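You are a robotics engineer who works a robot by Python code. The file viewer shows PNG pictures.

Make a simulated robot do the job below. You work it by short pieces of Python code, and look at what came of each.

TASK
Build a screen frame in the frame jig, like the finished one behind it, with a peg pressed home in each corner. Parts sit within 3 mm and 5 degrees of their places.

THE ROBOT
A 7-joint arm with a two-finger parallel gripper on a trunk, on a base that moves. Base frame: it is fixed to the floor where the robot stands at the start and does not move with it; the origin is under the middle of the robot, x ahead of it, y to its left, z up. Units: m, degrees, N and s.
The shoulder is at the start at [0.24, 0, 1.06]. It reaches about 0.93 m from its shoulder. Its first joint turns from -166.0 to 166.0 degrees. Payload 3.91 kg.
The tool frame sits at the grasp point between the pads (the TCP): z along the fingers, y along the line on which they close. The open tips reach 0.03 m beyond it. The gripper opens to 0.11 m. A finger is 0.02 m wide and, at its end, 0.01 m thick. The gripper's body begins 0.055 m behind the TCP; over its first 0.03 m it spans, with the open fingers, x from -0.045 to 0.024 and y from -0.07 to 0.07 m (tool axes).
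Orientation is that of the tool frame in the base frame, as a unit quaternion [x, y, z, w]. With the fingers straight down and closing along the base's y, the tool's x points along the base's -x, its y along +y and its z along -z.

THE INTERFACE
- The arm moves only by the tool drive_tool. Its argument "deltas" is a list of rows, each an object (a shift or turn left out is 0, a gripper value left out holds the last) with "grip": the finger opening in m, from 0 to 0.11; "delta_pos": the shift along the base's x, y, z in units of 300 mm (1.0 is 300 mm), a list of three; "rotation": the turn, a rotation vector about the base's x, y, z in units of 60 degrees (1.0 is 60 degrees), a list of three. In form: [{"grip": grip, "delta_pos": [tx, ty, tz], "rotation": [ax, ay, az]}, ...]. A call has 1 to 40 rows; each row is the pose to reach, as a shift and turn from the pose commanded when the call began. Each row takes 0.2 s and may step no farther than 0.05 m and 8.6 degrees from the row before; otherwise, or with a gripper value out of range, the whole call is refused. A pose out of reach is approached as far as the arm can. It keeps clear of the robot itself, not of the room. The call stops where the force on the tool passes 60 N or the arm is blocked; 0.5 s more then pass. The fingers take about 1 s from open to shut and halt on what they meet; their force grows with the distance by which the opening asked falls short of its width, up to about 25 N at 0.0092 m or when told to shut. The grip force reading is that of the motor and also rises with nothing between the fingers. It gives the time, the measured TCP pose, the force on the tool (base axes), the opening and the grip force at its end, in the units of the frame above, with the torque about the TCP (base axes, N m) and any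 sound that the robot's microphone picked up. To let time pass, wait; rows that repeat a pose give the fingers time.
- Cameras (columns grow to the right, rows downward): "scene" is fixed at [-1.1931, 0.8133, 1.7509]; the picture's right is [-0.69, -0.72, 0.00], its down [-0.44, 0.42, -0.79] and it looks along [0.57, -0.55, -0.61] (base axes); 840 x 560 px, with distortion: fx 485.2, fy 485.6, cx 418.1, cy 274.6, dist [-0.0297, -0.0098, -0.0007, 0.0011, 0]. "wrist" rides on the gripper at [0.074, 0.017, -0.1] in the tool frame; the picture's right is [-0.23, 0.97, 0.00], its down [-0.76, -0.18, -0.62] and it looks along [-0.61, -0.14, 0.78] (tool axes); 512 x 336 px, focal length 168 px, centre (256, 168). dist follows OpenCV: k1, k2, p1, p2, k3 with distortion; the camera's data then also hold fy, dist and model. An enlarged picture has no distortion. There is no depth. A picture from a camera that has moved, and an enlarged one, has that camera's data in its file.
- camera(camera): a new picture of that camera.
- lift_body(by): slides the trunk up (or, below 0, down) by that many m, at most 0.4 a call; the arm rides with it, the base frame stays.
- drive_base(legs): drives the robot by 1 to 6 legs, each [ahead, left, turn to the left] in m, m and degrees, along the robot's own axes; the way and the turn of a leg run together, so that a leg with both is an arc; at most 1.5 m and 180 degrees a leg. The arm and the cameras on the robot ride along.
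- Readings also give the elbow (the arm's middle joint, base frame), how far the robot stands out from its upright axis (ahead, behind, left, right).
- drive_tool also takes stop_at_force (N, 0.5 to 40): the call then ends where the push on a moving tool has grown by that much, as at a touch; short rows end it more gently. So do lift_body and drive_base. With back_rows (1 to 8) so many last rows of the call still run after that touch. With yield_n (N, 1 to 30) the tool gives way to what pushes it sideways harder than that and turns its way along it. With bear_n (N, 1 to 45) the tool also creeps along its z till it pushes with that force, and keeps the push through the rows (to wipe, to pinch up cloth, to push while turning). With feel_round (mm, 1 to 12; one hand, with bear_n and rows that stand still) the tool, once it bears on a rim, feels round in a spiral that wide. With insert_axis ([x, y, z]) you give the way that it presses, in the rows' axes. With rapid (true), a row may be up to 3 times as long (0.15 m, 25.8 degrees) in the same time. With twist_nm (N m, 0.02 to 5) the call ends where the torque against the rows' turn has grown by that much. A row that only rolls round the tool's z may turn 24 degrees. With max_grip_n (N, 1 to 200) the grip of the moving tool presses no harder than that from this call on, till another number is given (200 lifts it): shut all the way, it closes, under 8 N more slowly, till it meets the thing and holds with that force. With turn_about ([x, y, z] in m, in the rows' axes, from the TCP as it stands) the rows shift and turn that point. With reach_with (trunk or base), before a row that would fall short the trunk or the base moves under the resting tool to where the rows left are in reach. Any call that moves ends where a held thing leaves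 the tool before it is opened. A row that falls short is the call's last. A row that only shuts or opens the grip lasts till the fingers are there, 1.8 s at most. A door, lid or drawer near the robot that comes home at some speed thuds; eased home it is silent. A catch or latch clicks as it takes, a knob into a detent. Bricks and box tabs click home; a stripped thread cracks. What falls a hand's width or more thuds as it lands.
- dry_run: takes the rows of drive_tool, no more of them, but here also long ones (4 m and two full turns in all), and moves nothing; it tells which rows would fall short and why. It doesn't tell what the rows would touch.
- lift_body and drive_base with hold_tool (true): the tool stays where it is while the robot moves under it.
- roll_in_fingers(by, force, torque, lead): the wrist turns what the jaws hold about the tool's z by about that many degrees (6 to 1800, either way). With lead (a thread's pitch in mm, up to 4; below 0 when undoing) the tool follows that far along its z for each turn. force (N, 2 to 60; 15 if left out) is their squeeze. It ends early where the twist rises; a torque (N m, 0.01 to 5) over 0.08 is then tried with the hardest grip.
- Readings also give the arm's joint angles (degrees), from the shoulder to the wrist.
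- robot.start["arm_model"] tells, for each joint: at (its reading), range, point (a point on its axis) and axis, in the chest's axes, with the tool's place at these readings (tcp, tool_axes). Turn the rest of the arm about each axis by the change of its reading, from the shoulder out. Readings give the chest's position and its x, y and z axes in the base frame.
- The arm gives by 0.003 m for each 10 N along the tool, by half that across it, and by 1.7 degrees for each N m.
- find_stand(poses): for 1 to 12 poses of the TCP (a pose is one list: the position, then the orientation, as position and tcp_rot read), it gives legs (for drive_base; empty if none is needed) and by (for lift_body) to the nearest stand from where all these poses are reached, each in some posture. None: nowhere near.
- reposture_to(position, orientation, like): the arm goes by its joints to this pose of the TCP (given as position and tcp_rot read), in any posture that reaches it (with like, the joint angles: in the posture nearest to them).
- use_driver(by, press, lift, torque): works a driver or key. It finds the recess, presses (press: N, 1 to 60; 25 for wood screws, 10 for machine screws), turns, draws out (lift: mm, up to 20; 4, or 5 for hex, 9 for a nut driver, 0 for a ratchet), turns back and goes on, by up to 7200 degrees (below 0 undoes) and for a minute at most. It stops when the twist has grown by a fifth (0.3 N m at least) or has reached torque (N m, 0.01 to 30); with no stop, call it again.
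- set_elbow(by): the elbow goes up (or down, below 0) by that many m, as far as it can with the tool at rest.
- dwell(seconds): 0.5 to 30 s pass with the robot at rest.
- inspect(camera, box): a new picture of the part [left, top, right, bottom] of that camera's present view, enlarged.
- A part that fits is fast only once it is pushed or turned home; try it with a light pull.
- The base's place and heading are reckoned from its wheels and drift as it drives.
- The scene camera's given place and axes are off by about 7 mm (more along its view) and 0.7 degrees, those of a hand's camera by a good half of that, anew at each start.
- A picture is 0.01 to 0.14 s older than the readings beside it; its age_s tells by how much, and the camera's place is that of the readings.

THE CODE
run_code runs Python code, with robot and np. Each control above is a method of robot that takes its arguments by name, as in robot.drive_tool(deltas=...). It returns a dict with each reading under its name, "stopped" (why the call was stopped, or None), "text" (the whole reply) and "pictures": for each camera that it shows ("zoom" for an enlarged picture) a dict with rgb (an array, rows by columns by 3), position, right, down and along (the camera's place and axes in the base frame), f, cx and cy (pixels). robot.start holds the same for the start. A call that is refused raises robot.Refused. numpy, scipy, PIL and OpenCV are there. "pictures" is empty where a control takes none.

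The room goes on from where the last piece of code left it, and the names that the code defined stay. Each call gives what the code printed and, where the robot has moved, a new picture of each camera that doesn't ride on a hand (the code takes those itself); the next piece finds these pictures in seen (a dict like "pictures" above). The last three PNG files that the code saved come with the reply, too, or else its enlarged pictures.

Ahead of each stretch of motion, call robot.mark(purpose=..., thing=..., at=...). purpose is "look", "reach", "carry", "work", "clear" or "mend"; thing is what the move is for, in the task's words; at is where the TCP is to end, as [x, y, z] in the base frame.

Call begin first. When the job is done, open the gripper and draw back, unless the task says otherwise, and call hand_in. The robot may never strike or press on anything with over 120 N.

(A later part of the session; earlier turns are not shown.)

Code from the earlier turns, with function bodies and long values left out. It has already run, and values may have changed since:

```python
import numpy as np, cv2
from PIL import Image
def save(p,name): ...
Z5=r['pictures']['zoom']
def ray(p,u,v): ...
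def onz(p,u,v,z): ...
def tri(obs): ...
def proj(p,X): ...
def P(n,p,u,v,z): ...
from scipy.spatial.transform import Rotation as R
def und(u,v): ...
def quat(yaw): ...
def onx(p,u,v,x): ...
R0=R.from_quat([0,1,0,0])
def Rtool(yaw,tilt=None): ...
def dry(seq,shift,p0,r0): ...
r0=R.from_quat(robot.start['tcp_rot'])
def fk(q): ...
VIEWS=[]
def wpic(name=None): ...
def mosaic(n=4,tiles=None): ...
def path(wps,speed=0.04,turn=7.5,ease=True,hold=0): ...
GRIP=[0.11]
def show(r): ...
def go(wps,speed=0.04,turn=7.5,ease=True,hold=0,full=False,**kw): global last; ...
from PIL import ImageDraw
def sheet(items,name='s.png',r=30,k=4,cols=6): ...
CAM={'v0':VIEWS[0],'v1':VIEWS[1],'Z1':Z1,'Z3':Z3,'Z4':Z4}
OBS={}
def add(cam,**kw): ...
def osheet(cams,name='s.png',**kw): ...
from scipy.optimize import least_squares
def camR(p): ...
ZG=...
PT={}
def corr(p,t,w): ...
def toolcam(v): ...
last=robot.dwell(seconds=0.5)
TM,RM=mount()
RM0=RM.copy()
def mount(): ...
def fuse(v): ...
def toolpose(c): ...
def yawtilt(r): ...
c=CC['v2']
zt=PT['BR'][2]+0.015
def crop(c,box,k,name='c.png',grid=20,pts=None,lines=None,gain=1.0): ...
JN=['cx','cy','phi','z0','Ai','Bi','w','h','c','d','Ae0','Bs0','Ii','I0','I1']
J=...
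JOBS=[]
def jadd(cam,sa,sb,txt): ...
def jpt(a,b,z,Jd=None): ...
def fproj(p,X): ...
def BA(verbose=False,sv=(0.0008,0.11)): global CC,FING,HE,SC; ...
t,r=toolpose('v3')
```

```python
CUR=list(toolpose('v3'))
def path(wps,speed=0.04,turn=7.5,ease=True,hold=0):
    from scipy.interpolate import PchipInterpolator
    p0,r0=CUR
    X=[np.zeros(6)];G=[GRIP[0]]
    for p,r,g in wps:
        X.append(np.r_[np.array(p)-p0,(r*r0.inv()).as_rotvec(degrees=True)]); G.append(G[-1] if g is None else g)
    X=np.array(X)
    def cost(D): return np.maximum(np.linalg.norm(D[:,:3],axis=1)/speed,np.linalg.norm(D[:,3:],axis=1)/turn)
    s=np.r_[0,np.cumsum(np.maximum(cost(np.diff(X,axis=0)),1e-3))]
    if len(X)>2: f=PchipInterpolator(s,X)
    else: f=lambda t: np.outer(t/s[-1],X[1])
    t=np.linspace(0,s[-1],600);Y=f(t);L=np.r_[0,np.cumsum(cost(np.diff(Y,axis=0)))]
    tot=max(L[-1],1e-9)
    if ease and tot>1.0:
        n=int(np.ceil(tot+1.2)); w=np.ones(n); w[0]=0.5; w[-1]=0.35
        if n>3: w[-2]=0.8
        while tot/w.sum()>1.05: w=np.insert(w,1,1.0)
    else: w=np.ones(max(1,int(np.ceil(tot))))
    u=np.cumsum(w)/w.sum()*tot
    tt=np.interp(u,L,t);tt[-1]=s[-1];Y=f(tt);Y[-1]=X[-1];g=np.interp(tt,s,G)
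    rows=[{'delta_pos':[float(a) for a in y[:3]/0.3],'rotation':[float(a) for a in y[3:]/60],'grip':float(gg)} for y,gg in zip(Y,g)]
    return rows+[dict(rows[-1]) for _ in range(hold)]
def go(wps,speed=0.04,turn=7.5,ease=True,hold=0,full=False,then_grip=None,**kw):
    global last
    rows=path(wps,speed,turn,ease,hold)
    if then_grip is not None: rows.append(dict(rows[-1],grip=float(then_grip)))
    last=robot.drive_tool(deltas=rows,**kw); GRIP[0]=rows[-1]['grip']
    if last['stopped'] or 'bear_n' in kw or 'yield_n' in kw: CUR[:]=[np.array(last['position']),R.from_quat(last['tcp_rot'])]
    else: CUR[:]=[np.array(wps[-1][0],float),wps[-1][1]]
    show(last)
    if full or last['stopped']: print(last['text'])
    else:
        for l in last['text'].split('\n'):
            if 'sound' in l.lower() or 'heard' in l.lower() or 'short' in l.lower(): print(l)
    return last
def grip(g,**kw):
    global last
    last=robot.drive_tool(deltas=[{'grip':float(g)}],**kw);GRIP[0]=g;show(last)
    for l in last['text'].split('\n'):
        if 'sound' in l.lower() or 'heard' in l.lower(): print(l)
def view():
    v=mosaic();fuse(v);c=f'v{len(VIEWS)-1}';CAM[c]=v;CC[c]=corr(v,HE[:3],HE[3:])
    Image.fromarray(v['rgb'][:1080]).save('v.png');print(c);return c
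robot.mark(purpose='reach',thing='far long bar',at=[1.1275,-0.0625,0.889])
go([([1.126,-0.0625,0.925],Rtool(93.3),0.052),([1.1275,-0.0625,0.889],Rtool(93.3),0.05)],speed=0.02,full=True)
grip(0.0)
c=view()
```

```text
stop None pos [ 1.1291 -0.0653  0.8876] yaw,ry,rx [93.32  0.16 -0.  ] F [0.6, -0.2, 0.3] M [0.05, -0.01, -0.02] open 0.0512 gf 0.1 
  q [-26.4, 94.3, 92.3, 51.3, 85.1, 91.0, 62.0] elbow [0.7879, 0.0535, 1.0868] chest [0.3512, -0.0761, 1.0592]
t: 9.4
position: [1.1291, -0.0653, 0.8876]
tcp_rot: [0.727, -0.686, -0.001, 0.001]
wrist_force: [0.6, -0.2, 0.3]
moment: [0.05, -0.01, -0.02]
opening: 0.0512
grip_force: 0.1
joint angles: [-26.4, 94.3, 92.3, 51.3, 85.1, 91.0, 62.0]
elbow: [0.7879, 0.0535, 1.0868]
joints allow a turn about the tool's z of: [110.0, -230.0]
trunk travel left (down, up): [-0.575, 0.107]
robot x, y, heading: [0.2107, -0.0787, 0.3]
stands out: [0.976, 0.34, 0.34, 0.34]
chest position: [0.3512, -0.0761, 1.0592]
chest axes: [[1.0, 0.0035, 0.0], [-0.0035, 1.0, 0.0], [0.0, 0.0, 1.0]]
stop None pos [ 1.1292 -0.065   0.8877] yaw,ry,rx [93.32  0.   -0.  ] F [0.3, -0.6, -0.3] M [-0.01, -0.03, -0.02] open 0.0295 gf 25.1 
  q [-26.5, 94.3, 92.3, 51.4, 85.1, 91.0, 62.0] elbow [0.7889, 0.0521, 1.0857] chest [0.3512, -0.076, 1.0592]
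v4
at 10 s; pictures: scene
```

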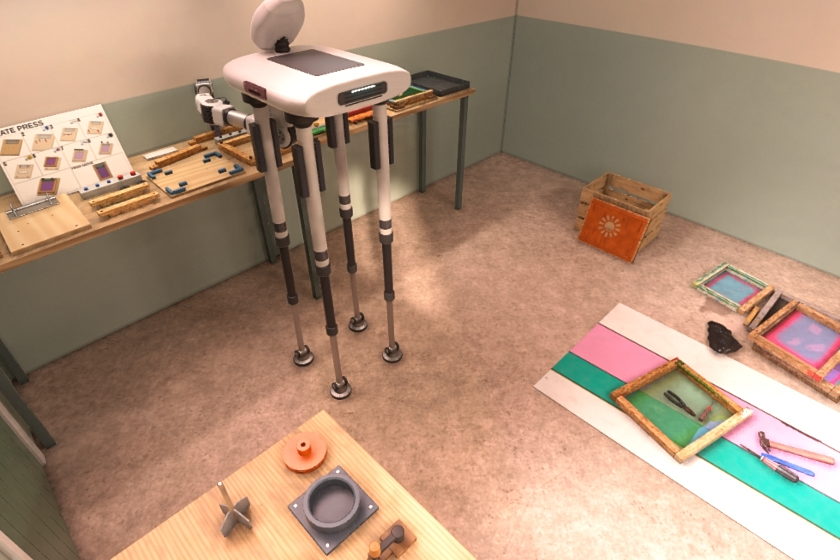

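View /workdir/runs/start0/view4.jpg

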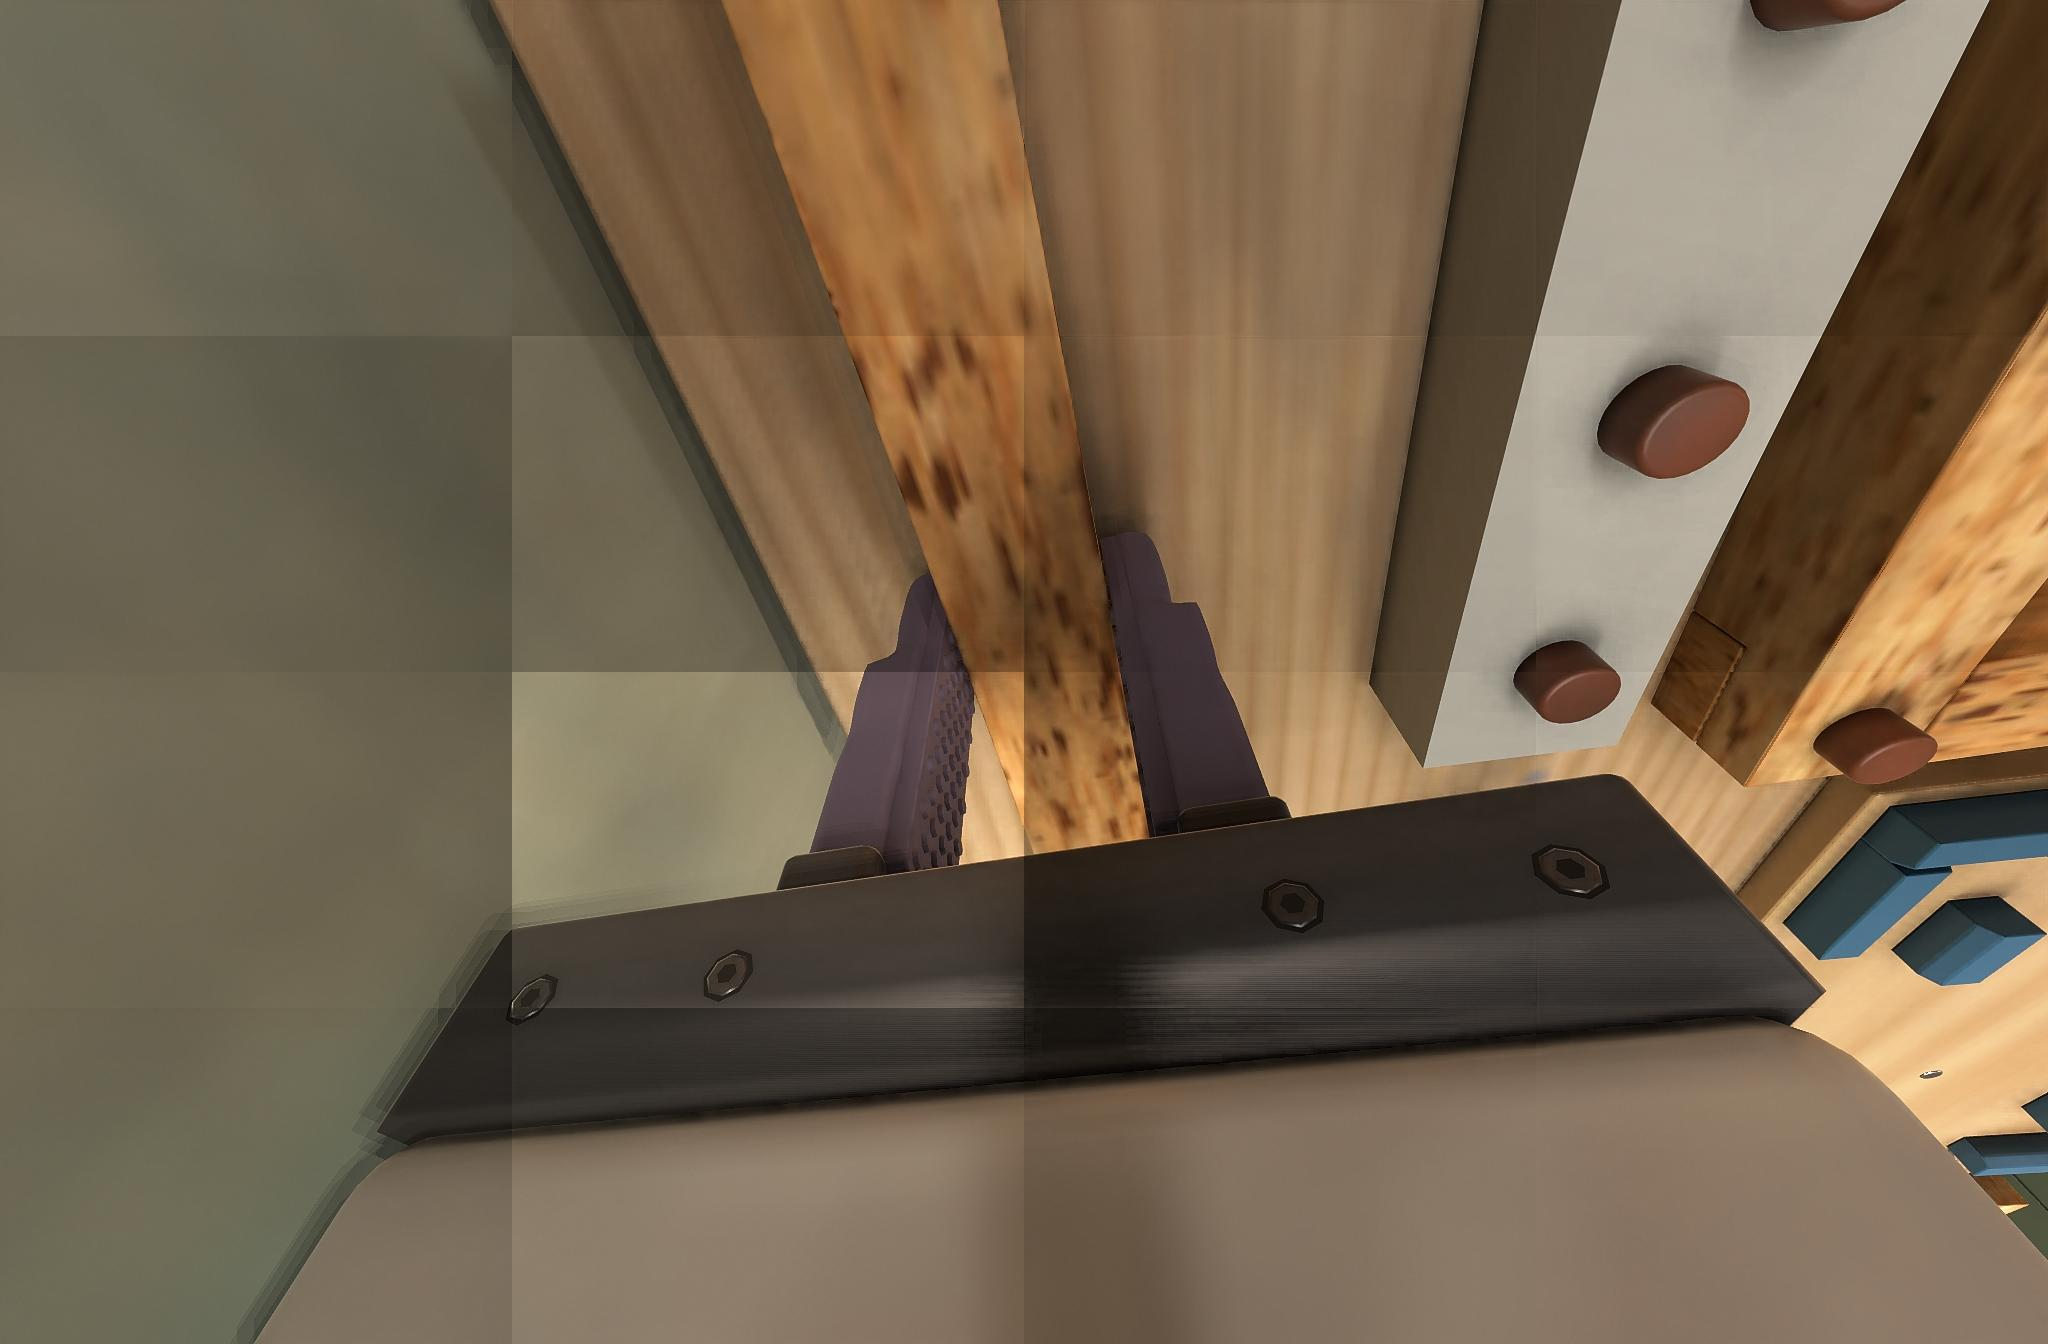

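```python
add('v4',p2=(1690,428),p1=(1578,696),fFL=(1892,759),blkFL=(1424,768),blkNL=(1617,744),sR=(1931,1074))
osheet(['v4'],r=65,k=3,cols=3)
crop('v4',(1760,770,2048,1000),4,'c1.png',gain=0.7)
```

```text
at 10 s; pictures: s.png, c1.png
```

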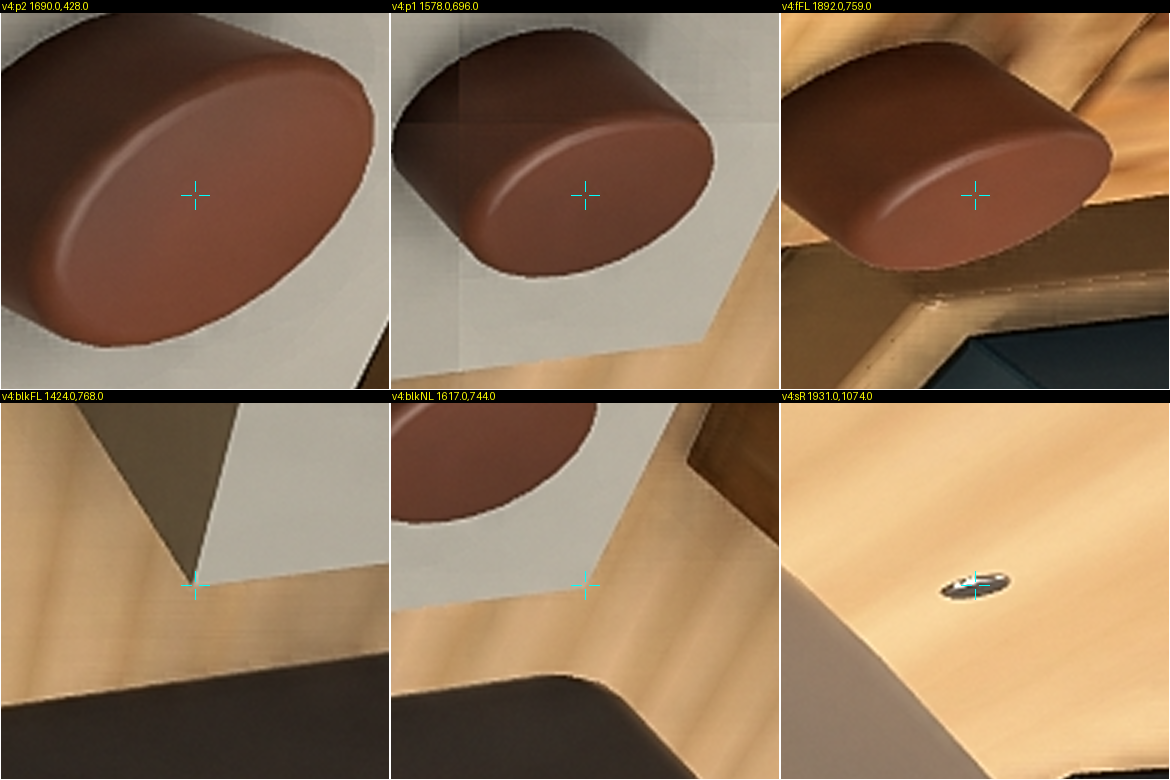

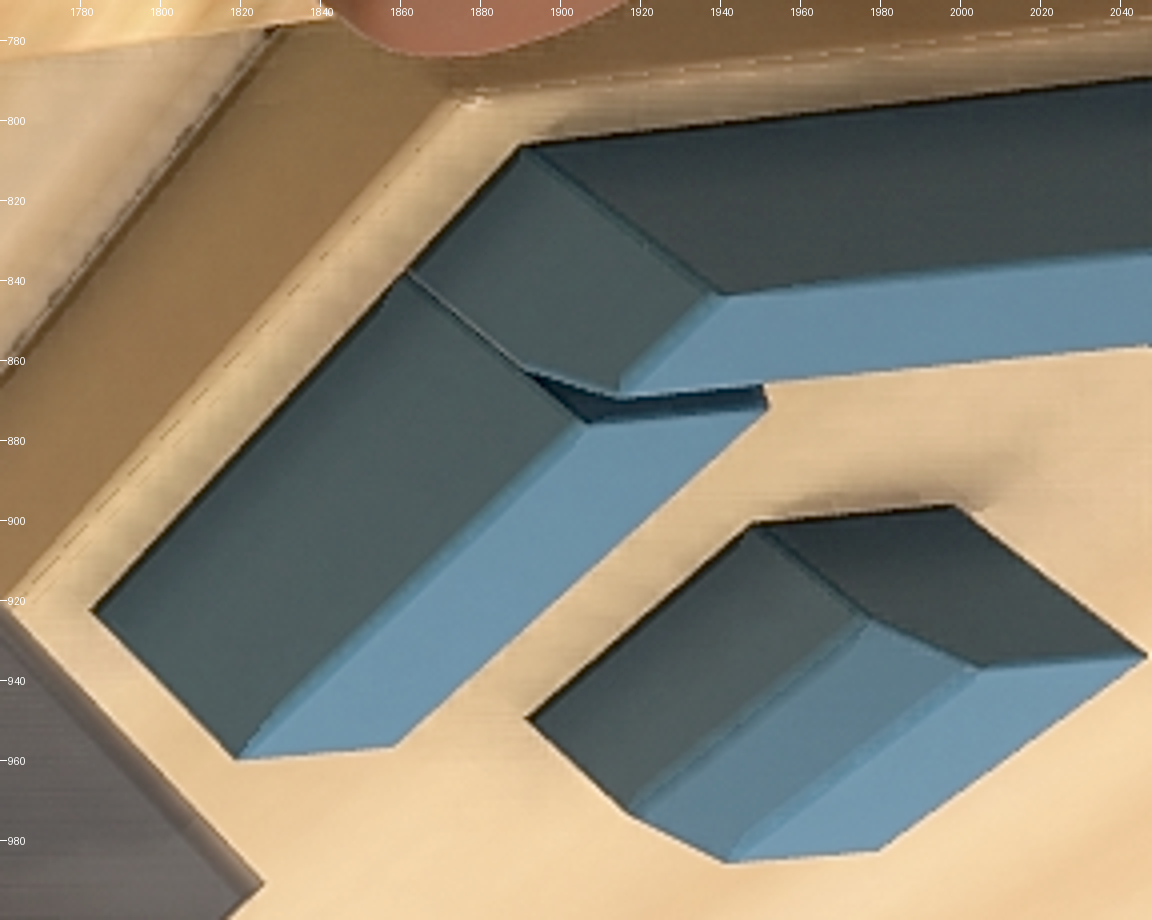

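```python
add('v4',p2=(1695.7,431.5),p1=(1581.3,696.7),fFL=(1895.7,760.3),blkFL=(1423.3,768),blkNL=(1617,744.7),sR=(1931,1074.3))
jadd('v4',1,-1,"Ai+w,Bi+w,0:1890.2,806.2;Ai+w,Bi+w,h:1939.5,843.7;Ai+w,Bi,h:1906.7,876;Ai+c,Bi,h:1952.2,872;Ai+w,Bs0,0:1782.2,922.7;Ai+w,Bs0,h:1819,960;Ai+c,Bs0,h:1859,956.7;Ii,I1,0:1947.5,900.5;Ii-w,I1,0:1999,896;Ii-w,I1,h:2047.2,934;Ii,I0,0:1891.2,949.5;Ii-c,I0,h:1941.2,986;Ii-w,I0,h:1980,982.7")
BA()
t,r=toolpose('v4');print(t,yawtilt(r))
Bc=(PT['BL']+PT['BR'])/2
print('bar centre (mid height) in tool',r.inv().apply(Bc-t))
tc=toolcam(CAM['v4']);zt=r.inv().apply(Bc+[0,0,0.015]-t)[2]
for u,v in [(722,0),(930,572),(1024,828),(999,0),(1099,540)]: print(onz(tc,u,v,zt))
HB=r.inv().apply(Bc-t);HB[1]=0
CUR[:]=[t,r]
yj=90+np.degrees(J['phi'])
seat=jpt(0.0948,0,0.015)-Rtool(yj).apply(HB);print('seat',seat,yj)
robot.mark(purpose='carry',thing='far long bar to the jig',at=[float(a) for a in seat])
go([(t+[-0.004,0,0.035],r,None),([1.07,0.0,0.955],Rtool(92.5),None),([0.93,0.16,0.952],Rtool(yj),None),(seat+[0,0,0.028],Rtool(yj),None)],speed=0.035)
c=view()
```

```text
cost 866.7 HE t(tool) mm [ 1.3704 -2.0794  3.2667] rot [ 0.3507  0.0033 -0.1176] finger [0.0098 0.0285 0.0006]
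v3 [-0.1 -0.3  0.3] [-0.01 -0.02  0.06]
v4 [ 0.3  0.6 -0.6] [ 0.04  0.07 -0.04]
jig {'cx': 0.782, 'cy': 0.1913, 'phi': 0.0133, 'z0': 0.8635, 'Ai': 0.1104, 'Bi': 0.1397, 'w': 0.014, 'h': 0.0128, 'c': 0.0031, 'd': 0.0047, 'Ae0': 0.0654, 'Bs0': 0.0952, 'Ii': 0.0792, 'I0': 0.0697, 'I1': 0.0994} phi deg 0.76 sd [1.1 1.4 2.4 2.1]
big res [('v1', 'tRf', [0.5, -2.6]), ('v2', 'sR', [-2.3, 0.7]), ('v4', 'sR', [177.9, -116.0])]
[ 1.1295 -0.0656  0.8892] [93.41  0.14 -0.03]
bar centre (mid height) in tool [-0.0033  0.001   0.0229]
[ 0.0952 -0.0151  0.0079]
[ 0.021  -0.015   0.0079]
[-0.0515 -0.0147  0.0079]
[0.0882 0.0149 0.0079]
[0.0204 0.0152 0.0079]
seat [0.8769 0.1893 0.9014] 90.76212856610483
stop stopped in row 7: the held thing left the tool; the commanded pose is now the measured one pos [1.0542 0.02   0.9538] yaw,ry,rx [92.11 -0.24 -0.08] F [0.3, -1.4, -0.1] M [0.01, 0.02, -0.01] open 0.0001 gf 18.7 
  q [-46.5, 100.0, 87.6, 74.0, 81.0, 94.6, 59.9] elbow [0.7192, 0.1576, 1.1228] chest [0.3521, -0.0774, 1.0585]
t: 11.9
position: [1.0542, 0.02, 0.9538]
tcp_rot: [0.72, -0.694, 0.002, -0.001]
wrist_force: [0.3, -1.4, -0.1]
moment: [0.01, 0.02, -0.01]
opening: 0.0001
grip_force: 18.7
joint angles: [-46.5, 100.0, 87.6, 74.0, 81.0, 94.6, 59.9]
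elbow: [0.7192, 0.1576, 1.1228]
joints allow a turn about the tool's z of: [110.0, -240.0]
trunk travel left (down, up): [-0.574, 0.108]
robot x, y, heading: [0.2109, -0.079, 0.3]
stands out: [0.9, 0.34, 0.34, 0.34]
chest position: [0.3521, -0.0774, 1.0585]
chest axes: [[1.0, 0.0033, -0.0011], [-0.0033, 1.0, 0.0012], [0.0011, -0.0012, 1.0]]
stopped in row 7: the held thing left the tool; the commanded pose is now the measured one
v5
at 12 s; pictures: scene
```

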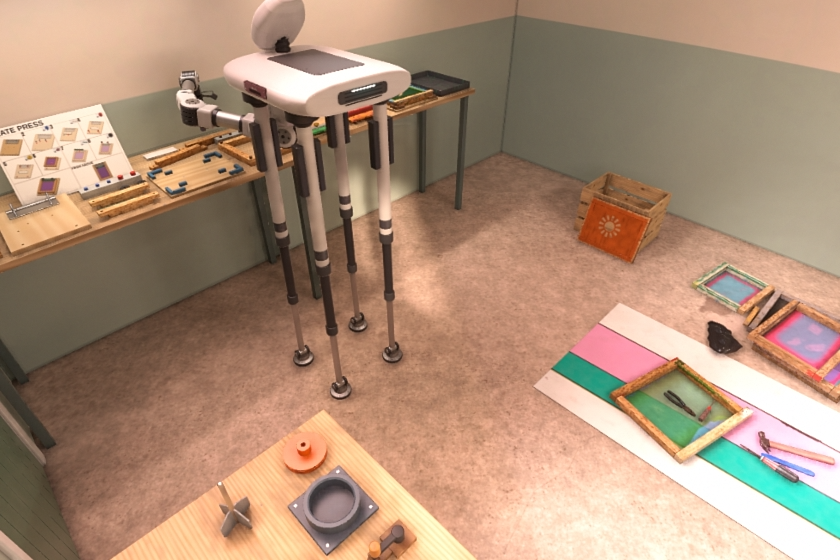

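View /workdir/runs/start0/view5.jpg

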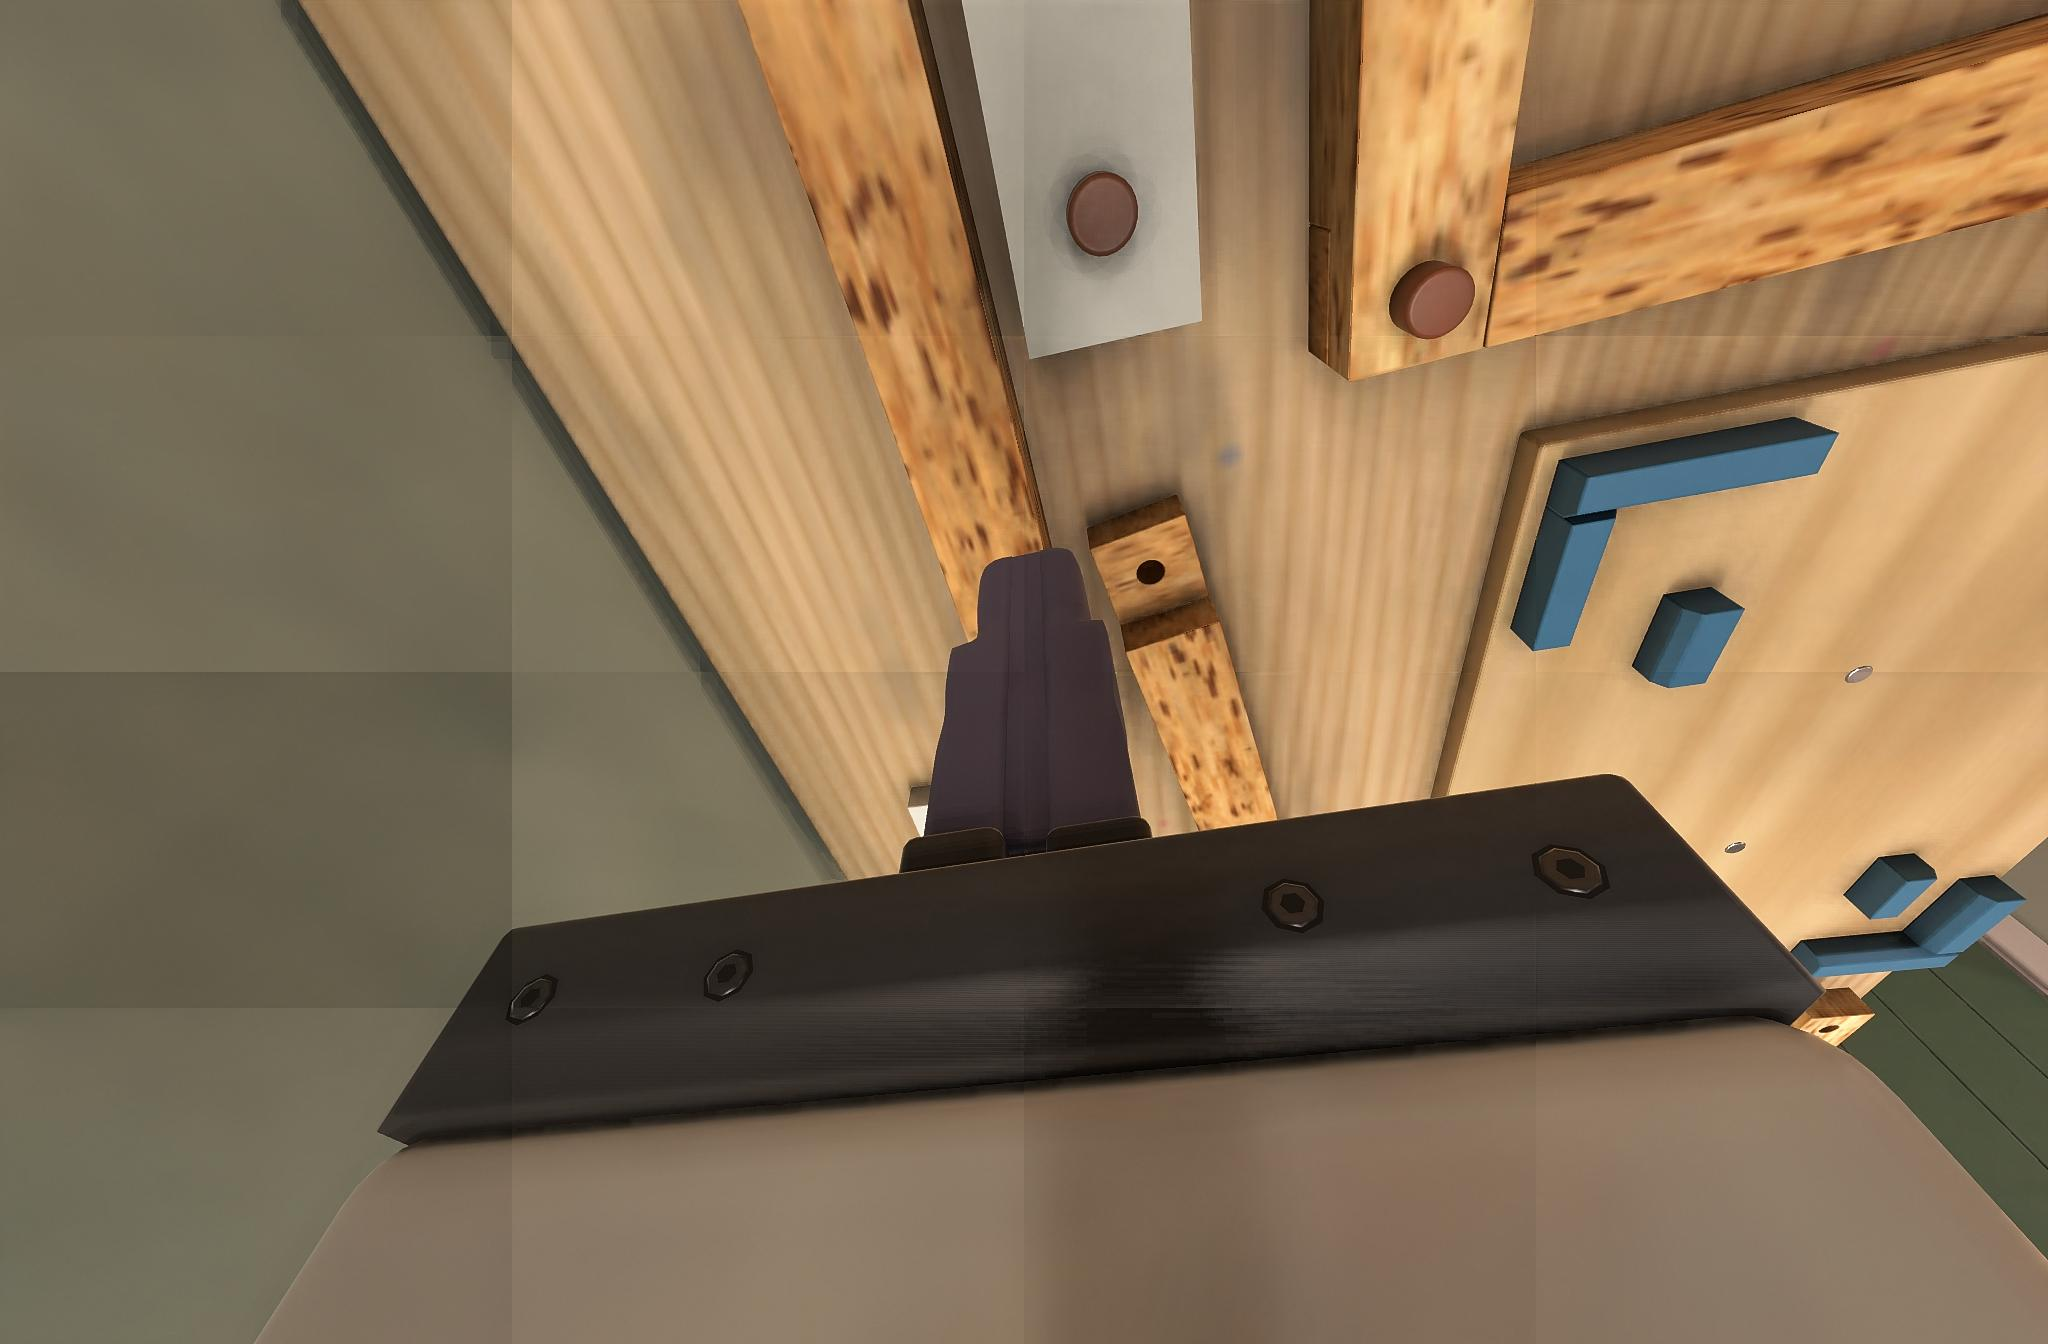

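```python
r=robot.inspect(camera='scene',box=[160,105,270,180]); ZS=r['pictures']['zoom'];CAM['ZS']=ZS;save(ZS,'z1.png')
del OBS[('v4','sR')];add('v4',sL=(1931,1074.3))
add('v5',p1=(1102.5,212),blkFL=(1030,359),blkNL=(1202,321),fFL=(1439,299),AR=(1151,572),sR=(1859,674),sL=(1735,847),DR=(1829,1028),tLn=(1027,553))
osheet(['v5'],r=50,k=3,cols=5)
c=CC['v5']
for n,u,v in [('far',740,0),('far',969,640),('near',908,0),('near',1041,548),('knot',870,300)]: print(n,onz(c,u,v,0.882))
print('knot before',onz(CC['v4'],940,490,0.882))
print(last.keys())
CUR0=list(CUR);CUR[:]=[t,r0]
t,r=toolpose('v4');CUR[:]=[t,r]
for row in path([(t+[-0.004,0,0.035],r,None),([1.07,0.0,0.955],Rtool(92.5),None),([0.93,0.16,0.952],Rtool(yj),None),(seat+[0,0,0.028],Rtool(yj),None)],speed=0.035): print(t+np.array(row['delta_pos'])*0.3,row['grip'],np.array(row['rotation'])*60)
CUR[:]=CUR0
crop('v5',(1490,400,1890,710),3,'c1.png',gain=0.7)
```

```text
far [ 1.0888 -0.0865  0.882 ]
far [1.082  0.0578 0.882 ]
near [ 1.0592 -0.0808  0.882 ]
near [1.0548 0.031  0.882 ]
knot [ 1.0815 -0.0366  0.882 ]
knot before [ 1.14   -0.1005  0.882 ]
dict_keys(['stopped', 'text', 't', 'position', 'tcp_rot', 'wrist_force', 'moment', 'opening', 'grip_force', 'joint angles', 'elbow', "joints allow a turn about the tool's z of", 'trunk travel left (down, up)', 'robot x, y, heading', 'stands out', 'chest position', 'chest axes', 'stopped in row 7', 'pictures'])
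[ 1.1286 -0.0656  0.9067] 0.0 [0. 0. 0.]
[ 1.1168 -0.0579  0.9364] 0.0 [ 0.0049 -0.023  -0.1112]
[ 1.0962 -0.0326  0.9489] 0.0 [ 0.019  -0.0892 -0.4726]
[ 1.0747 -0.0056  0.9547] 0.0 [ 0.0287 -0.1351 -0.841 ]
[1.0524 0.0215 0.955 ] 0.0 [ 0.0291 -0.1376 -1.1887]
[1.0309 0.0492 0.9548] 0.0 [ 0.0288 -0.1377 -1.5586]
[1.0095 0.077  0.9545] 0.0 [ 0.0283 -0.1378 -1.9219]
[0.9874 0.1042 0.954 ] 0.0 [ 0.0278 -0.1379 -2.2487]
[0.9639 0.1302 0.9533] 0.0 [ 0.0274 -0.1379 -2.5046]
[0.938  0.1539 0.9523] 0.0 [ 0.0271 -0.1379 -2.6417]
[0.9096 0.173  0.9464] 0.0 [ 0.0271 -0.1379 -2.6501]
[0.8869 0.1847 0.9347] 0.0 [ 0.0271 -0.1379 -2.6501]
[0.8769 0.1893 0.9294] 0.0 [ 0.0271 -0.1379 -2.6501]
at 12 s; pictures: z1.png, s.png, c1.png
```

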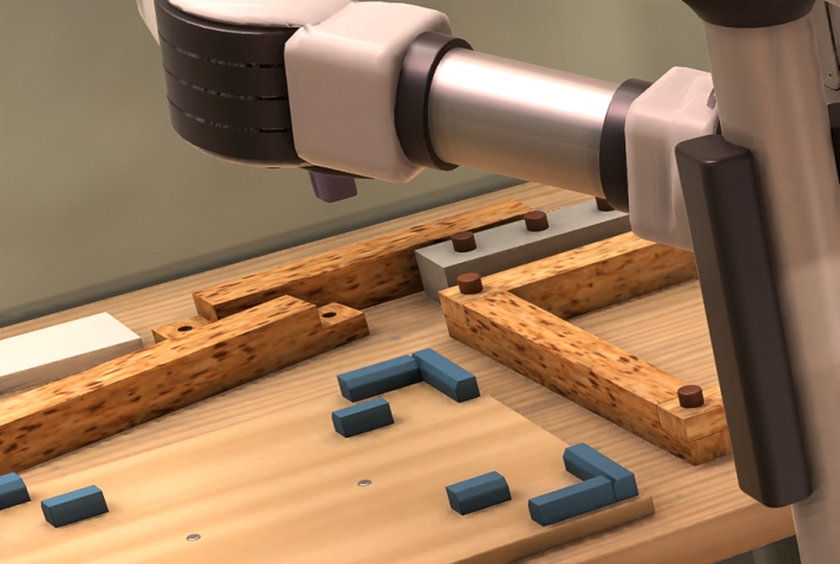

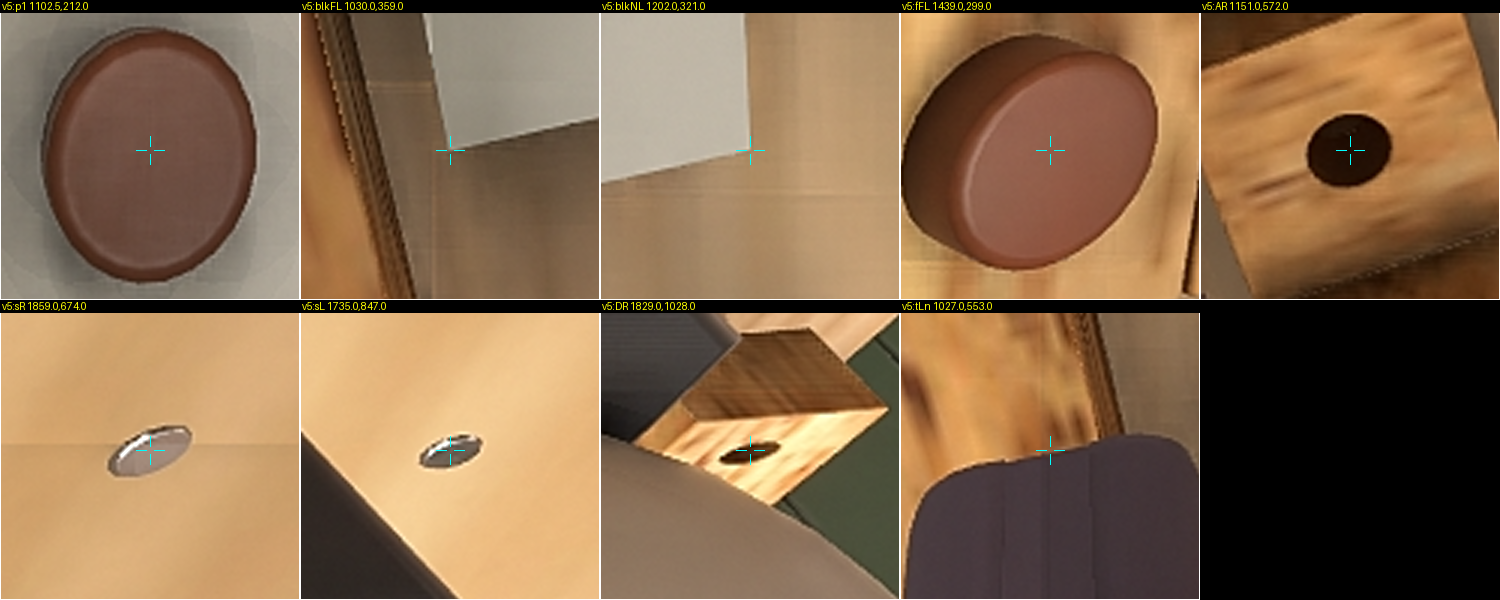

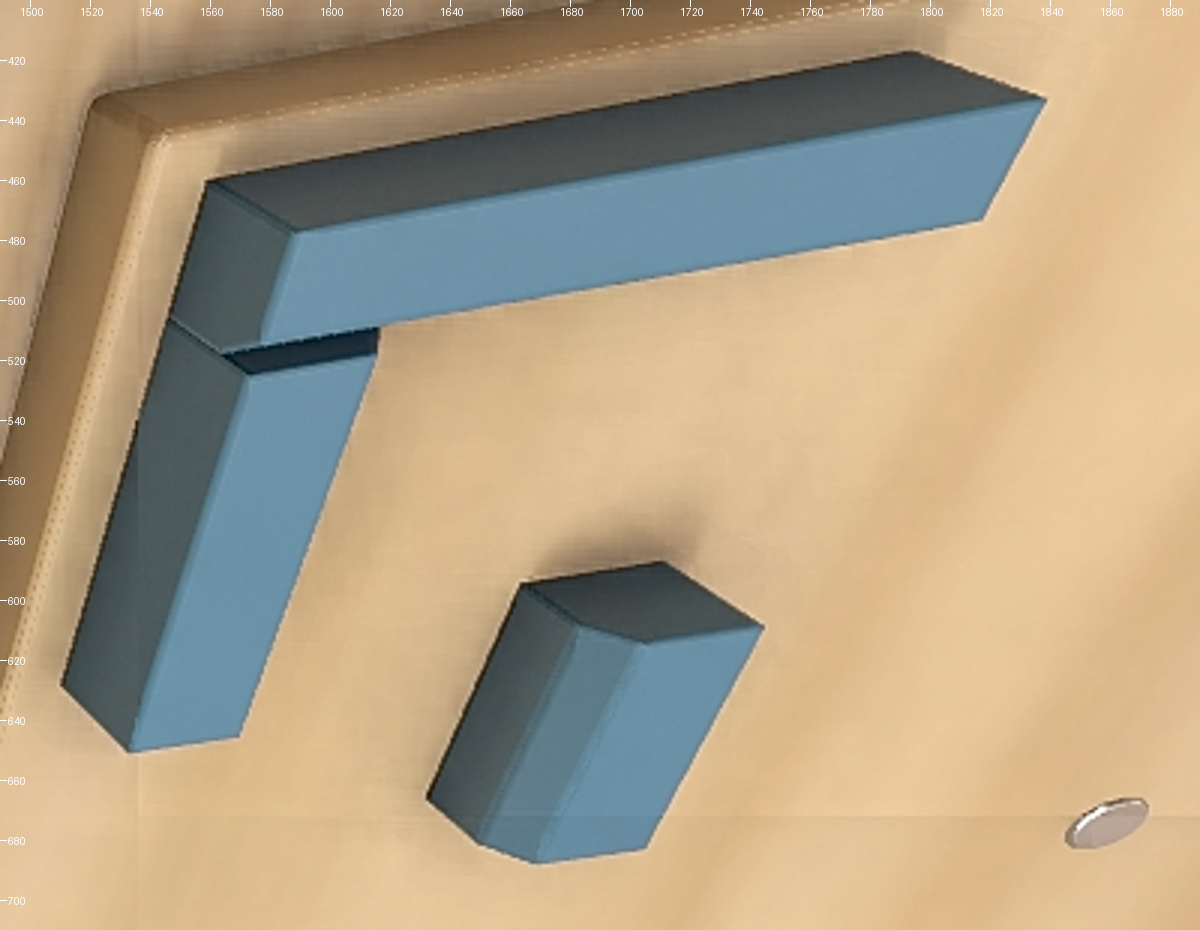

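```python
del OBS[('v5','tLn')]
add('v5',p1=(1102.8,213.5),blkFL=(1030,358.8),blkNL=(1202,321),fFL=(1440.7,302),AR=(1150.8,572),sR=(1859,674.2),sL=(1735.2,847.3),DR=(1829,1028.7))
jadd('v5',1,-1,"Ai+w,Bi+w,0:1558.7,460;Ai+w,Bi+w,h:1588.3,477.3;Ae0,Bi+w,0:1794.3,416.7;Ae0,Bi+w,h:1839,433;Ae0,Bi+c,h:1817.3,473.3;Ai+w,Bi,h:1572.7,525.3;Ai+c,Bi,h:1615.7,517.7;Ai+w,Bs0,0:1510,628.3;Ai+w,Bs0,h:1533.3,651;Ai+c,Bs0,h:1570,645.3;Ii,I1,0:1663.3,594.3;Ii-w,I1,0:1711,587;Ii-w,I1,h:1745,608.7;Ii,I0,0:1632,666;Ii-c,I0,h:1669,688;Ii-w,I0,h:1705.3,682.7")
BA(True)
def ortho(c,z,x0,x1,y0,y1,s=0.00025):
    # top view: picture up = +x, picture left = +y
    xs=np.arange(x1,x0,-s);ys=np.arange(y1,y0,-s)
    X=np.stack([*np.meshgrid(xs,ys,indexing='ij'),np.full((len(xs),len(ys)),z)],-1)
    uv=fproj(CC[c],X).astype(np.float32)-0.5
    return cv2.remap(np.asarray(CAM[c]['rgb']).astype(np.uint8),uv[...,0],uv[...,1],cv2.INTER_CUBIC)
zt=PT['BR'][2]+0.015
Bc=(PT['BL']+PT['BR'])/2
a=ortho('v2',zt,1.10,1.16,-0.16,0.08);b=ortho('v5',zt,1.10-0.0585,1.16-0.0585,-0.16+0.064,0.08+0.064)
Image.fromarray(np.vstack([a,b])).save('c1.png')
ga=cv2.cvtColor(a,cv2.COLOR_RGB2GRAY).astype(np.float32);gb=cv2.cvtColor(b,cv2.COLOR_RGB2GRAY).astype(np.float32)
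for yc in (-0.13,-0.10,-0.07,-0.045):
    j=int((0.08-yc)/0.00025);xc=Bc[0]-(yc-Bc[1])*np.tan(np.radians(3.3));i=int((1.16-xc)/0.00025)
    T=ga[i-40:i+40,j-60:j+60];m=cv2.matchTemplate(gb[i-70:i+70,j-90:j+90],T,cv2.TM_CCOEFF_NORMED);_,mx,_,loc=cv2.minMaxLoc(m)
    print(yc,round(mx,2),'shift',-0.0585-(loc[1]-30)*0.00025,0.064-(loc[0]-30)*0.00025)
CC['ZS']=corr(ZS,SC[:3],SC[3:]);print('BL now',onz(CC['ZS'],185,328.3,zt-0.015),'AR',onz(CC['ZS'],329,315,zt-0.015))
print(toolpose('v5')[0],yawtilt(toolpose('v5')[1]))
```

```text
cost 30.6 HE t(tool) mm [ 1.5496 -2.0999  3.3406] rot [ 0.2903  0.0241 -0.115 ] finger [0.0098 0.0286 0.0006]
v0 [-0.2 -0.1 -0. ] [ 0.02 -0.01  0.03]
v1 [-0.5 -0.1 -0.1] [-0.   -0.07 -0.03]
v2 [0.5 0.4 0.6] [-0.01  0.03  0.01]
v3 [-0.1 -0.   0.5] [-0.    0.03  0.02]
v4 [ 0.8  0.6 -0.4] [ 0.   -0.03  0.01]
v5 [-0.9 -0.5 -0.3] [0.01 0.02 0.  ]
jig {'cx': 0.7812, 'cy': 0.1927, 'phi': 0.015, 'z0': 0.8633, 'Ai': 0.1106, 'Bi': 0.1405, 'w': 0.014, 'h': 0.0128, 'c': 0.0031, 'd': 0.0047, 'Ae0': 0.0656, 'Bs0': 0.0958, 'Ii': 0.0795, 'I0': 0.0702, 'I1': 0.1} phi deg 0.86 sd [1.  1.1 2.2 2. ]
fFR [ 0.9738 -0.2047  0.8901] [0.6 0.6 2. ] 3
p3 [ 1.0318 -0.1441  0.89  ] [0.6 0.7 2. ] 3
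p2 [ 1.0307 -0.094   0.8901] [0.5 0.6 2. ] 6
blkNL [ 1.0097 -0.0191  0.8814] [0.5 0.7 2. ] 7
BL [1.1202 0.0632 0.8662] [0.6 1.  2.1] 4
fNR [ 0.7243 -0.2197  0.8902] [0.6 1.  2. ] 1
p4 [ 1.0328 -0.194   0.8901] [0.6 0.7 2. ] 2
BR [ 1.136  -0.1869  0.8663] [0.8 0.8 2.1] 2
AR [1.0244 0.053  0.8662] [0.6 0.9 2.1] 3
fFL [ 0.9618 -0.0151  0.8901] [0.6 0.7 2. ] 6
fNL [ 0.7119 -0.0305  0.8902] [1.  0.8 2. ] 2
sR [0.7822 0.1424 0.8633] [1. 1. 2.] 5
blkNR [ 1.013  -0.2192  0.8813] [0.6 0.7 2. ] 2
blkFR [ 1.0527 -0.2186  0.8813] [0.7 0.7 2. ] 1
p1 [ 1.0301 -0.044   0.8901] [0.5 0.7 2. ] 6
blkFL [ 1.0495 -0.0185  0.8812] [0.5 0.7 2. ] 3
AL [0.9711 0.2976 0.8662] [2.2 1.5 2.1] 1
sL [0.7808 0.2421 0.8632] [1.1 1.3 2. ] 3
DR [0.6843 0.3977 0.8805] [1.4 1.7 2.1] 2
big res [('v0', 'blkNL', [2.2, -0.8]), ('v1', 'tRf', [0.5, -2.6])]
-0.13 0.99 shift -0.0575 0.06425
-0.1 0.93 shift -0.05725 0.0645
-0.07 0.93 shift -0.05675 0.0645
-0.045 0.63 shift -0.05625 0.06175
BL now [1.0652 0.1273 0.8663] AR [1.0241 0.0535 0.8663]
[1.0549 0.0184 0.9539] [92.13 -0.18 -0.13]
at 12 s; pictures: c1.png
```

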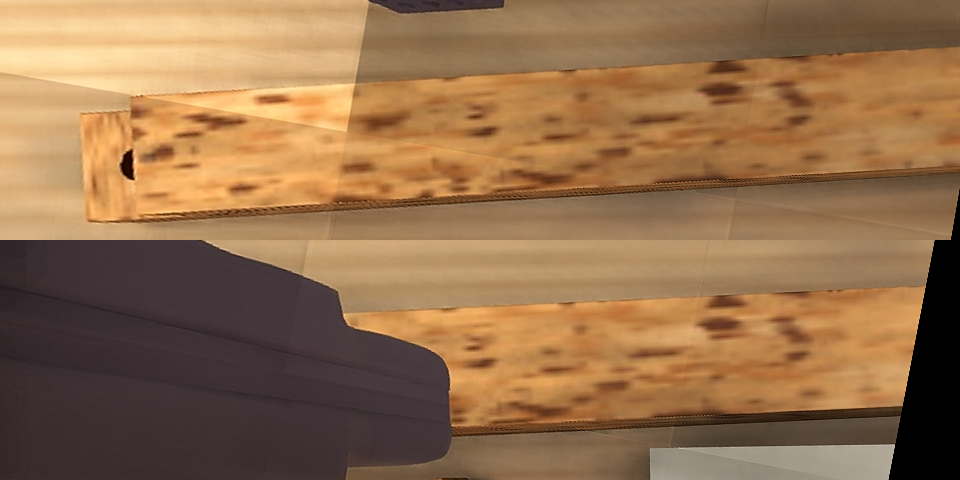

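```python
CUR[:]=toolpose('v5')
Bn=np.array([1.0714,0.0026,0.8663])
robot.mark(purpose='mend',thing='far long bar that slipped: grip it again',at=[1.0714,0.0026,0.885])
go([([1.0712,0.003,0.935],Rtool(92.6),0.046)],speed=0.012,hold=1)
assert last['opening']>0.043
go([([1.0712,0.003,0.885],Rtool(92.6),0.046)],speed=0.015)
assert not last['stopped'] and abs(last['wrist_force'][2])<3
grip(0.0)
c=view();Image.fromarray(CAM[c]['rgb'][:1080]).save('w.png')
```

```text
stop None pos [1.0702 0.0043 0.9361] yaw,ry,rx [92.59 -0.17 -0.16] F [-0.7, -0.3, 0.0] M [-0.03, 0.02, -0.02] open 0.0462 gf 0.2 
  q [-42.9, 98.6, 89.1, 70.5, 82.1, 93.4, 59.5] elbow [0.7349, 0.1406, 1.1136] chest [0.3502, -0.0758, 1.0594]
stop None pos [1.0696 0.0043 0.887 ] yaw,ry,rx [92.59 -0.33 -0.15] F [0.9, 0.4, -0.5] M [0.0, 0.0, -0.01] open 0.0462 gf 0.1 
  q [-43.4, 95.0, 91.7, 72.1, 84.7, 89.5, 58.9] elbow [0.7353, 0.1462, 1.0872] chest [0.3501, -0.0759, 1.0594]
stop None pos [1.0696 0.0045 0.8869] yaw,ry,rx [92.59 -0.17 -0.16] F [0.0, 0.6, -0.4] M [-0.02, 0.01, 0.0] open 0.0297 gf 24.8 
  q [-43.4, 95.0, 91.8, 72.0, 84.7, 89.6, 58.9] elbow [0.7353, 0.1462, 1.0872] chest [0.3501, -0.0758, 1.0594]
v6
at 16 s; pictures: scene
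```

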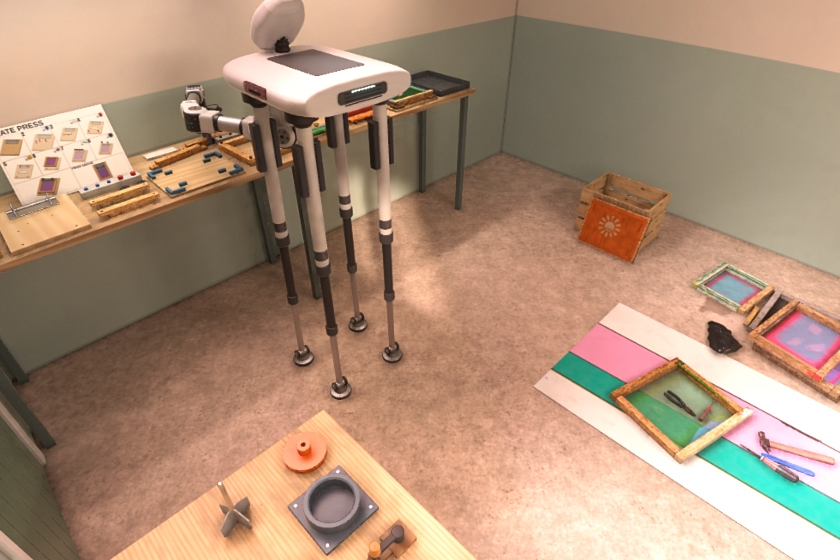

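```python
robot.mark(purpose='carry',thing='far long bar to the jig',at=[0.8765,0.194,0.898])
go([(CUR[0]+[0,0,0.05],CUR[1],None)],speed=0.014,hold=1,full=True)
c=view()
a=CAM['v6']['rgb'][:900,600:1400];b=CAM[c]['rgb'][:900,600:1400]
Image.fromarray(np.hstack([a,b])).resize((1200,675)).save('c1.png')
r=robot.inspect(camera='scene',box=[160,105,270,180]); save(r['pictures']['zoom'],'z1.png')
```

```text
stop None pos [1.0706 0.0038 0.9365] yaw,ry,rx [92.59 -0.33 -0.15] F [-0.3, 0.4, -1.7] M [0.0, 0.01, 0.0] open 0.0297 gf 24.8 
  q [-42.9, 98.7, 89.2, 70.5, 82.0, 93.3, 59.6] elbow [0.7364, 0.1378, 1.1135] chest [0.3502, -0.0759, 1.0594]
t: 17.2
position: [1.0706, 0.0038, 0.9365]
tcp_rot: [0.723, -0.691, 0.003, -0.001]
wrist_force: [-0.3, 0.4, -1.7]
moment: [0.0, 0.01, 0.0]
opening: 0.0297
grip_force: 24.8
joint angles: [-42.9, 98.7, 89.2, 70.5, 82.0, 93.3, 59.6]
elbow: [0.7364, 0.1378, 1.1135]
joints allow a turn about the tool's z of: [110.0, -230.0]
trunk travel left (down, up): [-0.574, 0.108]
robot x, y, heading: [0.2108, -0.0787, 0.3]
stands out: [0.916, 0.34, 0.34, 0.34]
chest position: [0.3502, -0.0759, 1.0594]
chest axes: [[1.0, 0.0035, -0.0001], [-0.0035, 1.0, 0.0], [0.0001, 0.0, 1.0]]
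v7
at 17 s; pictures: scene, c1.png, z1.png
```

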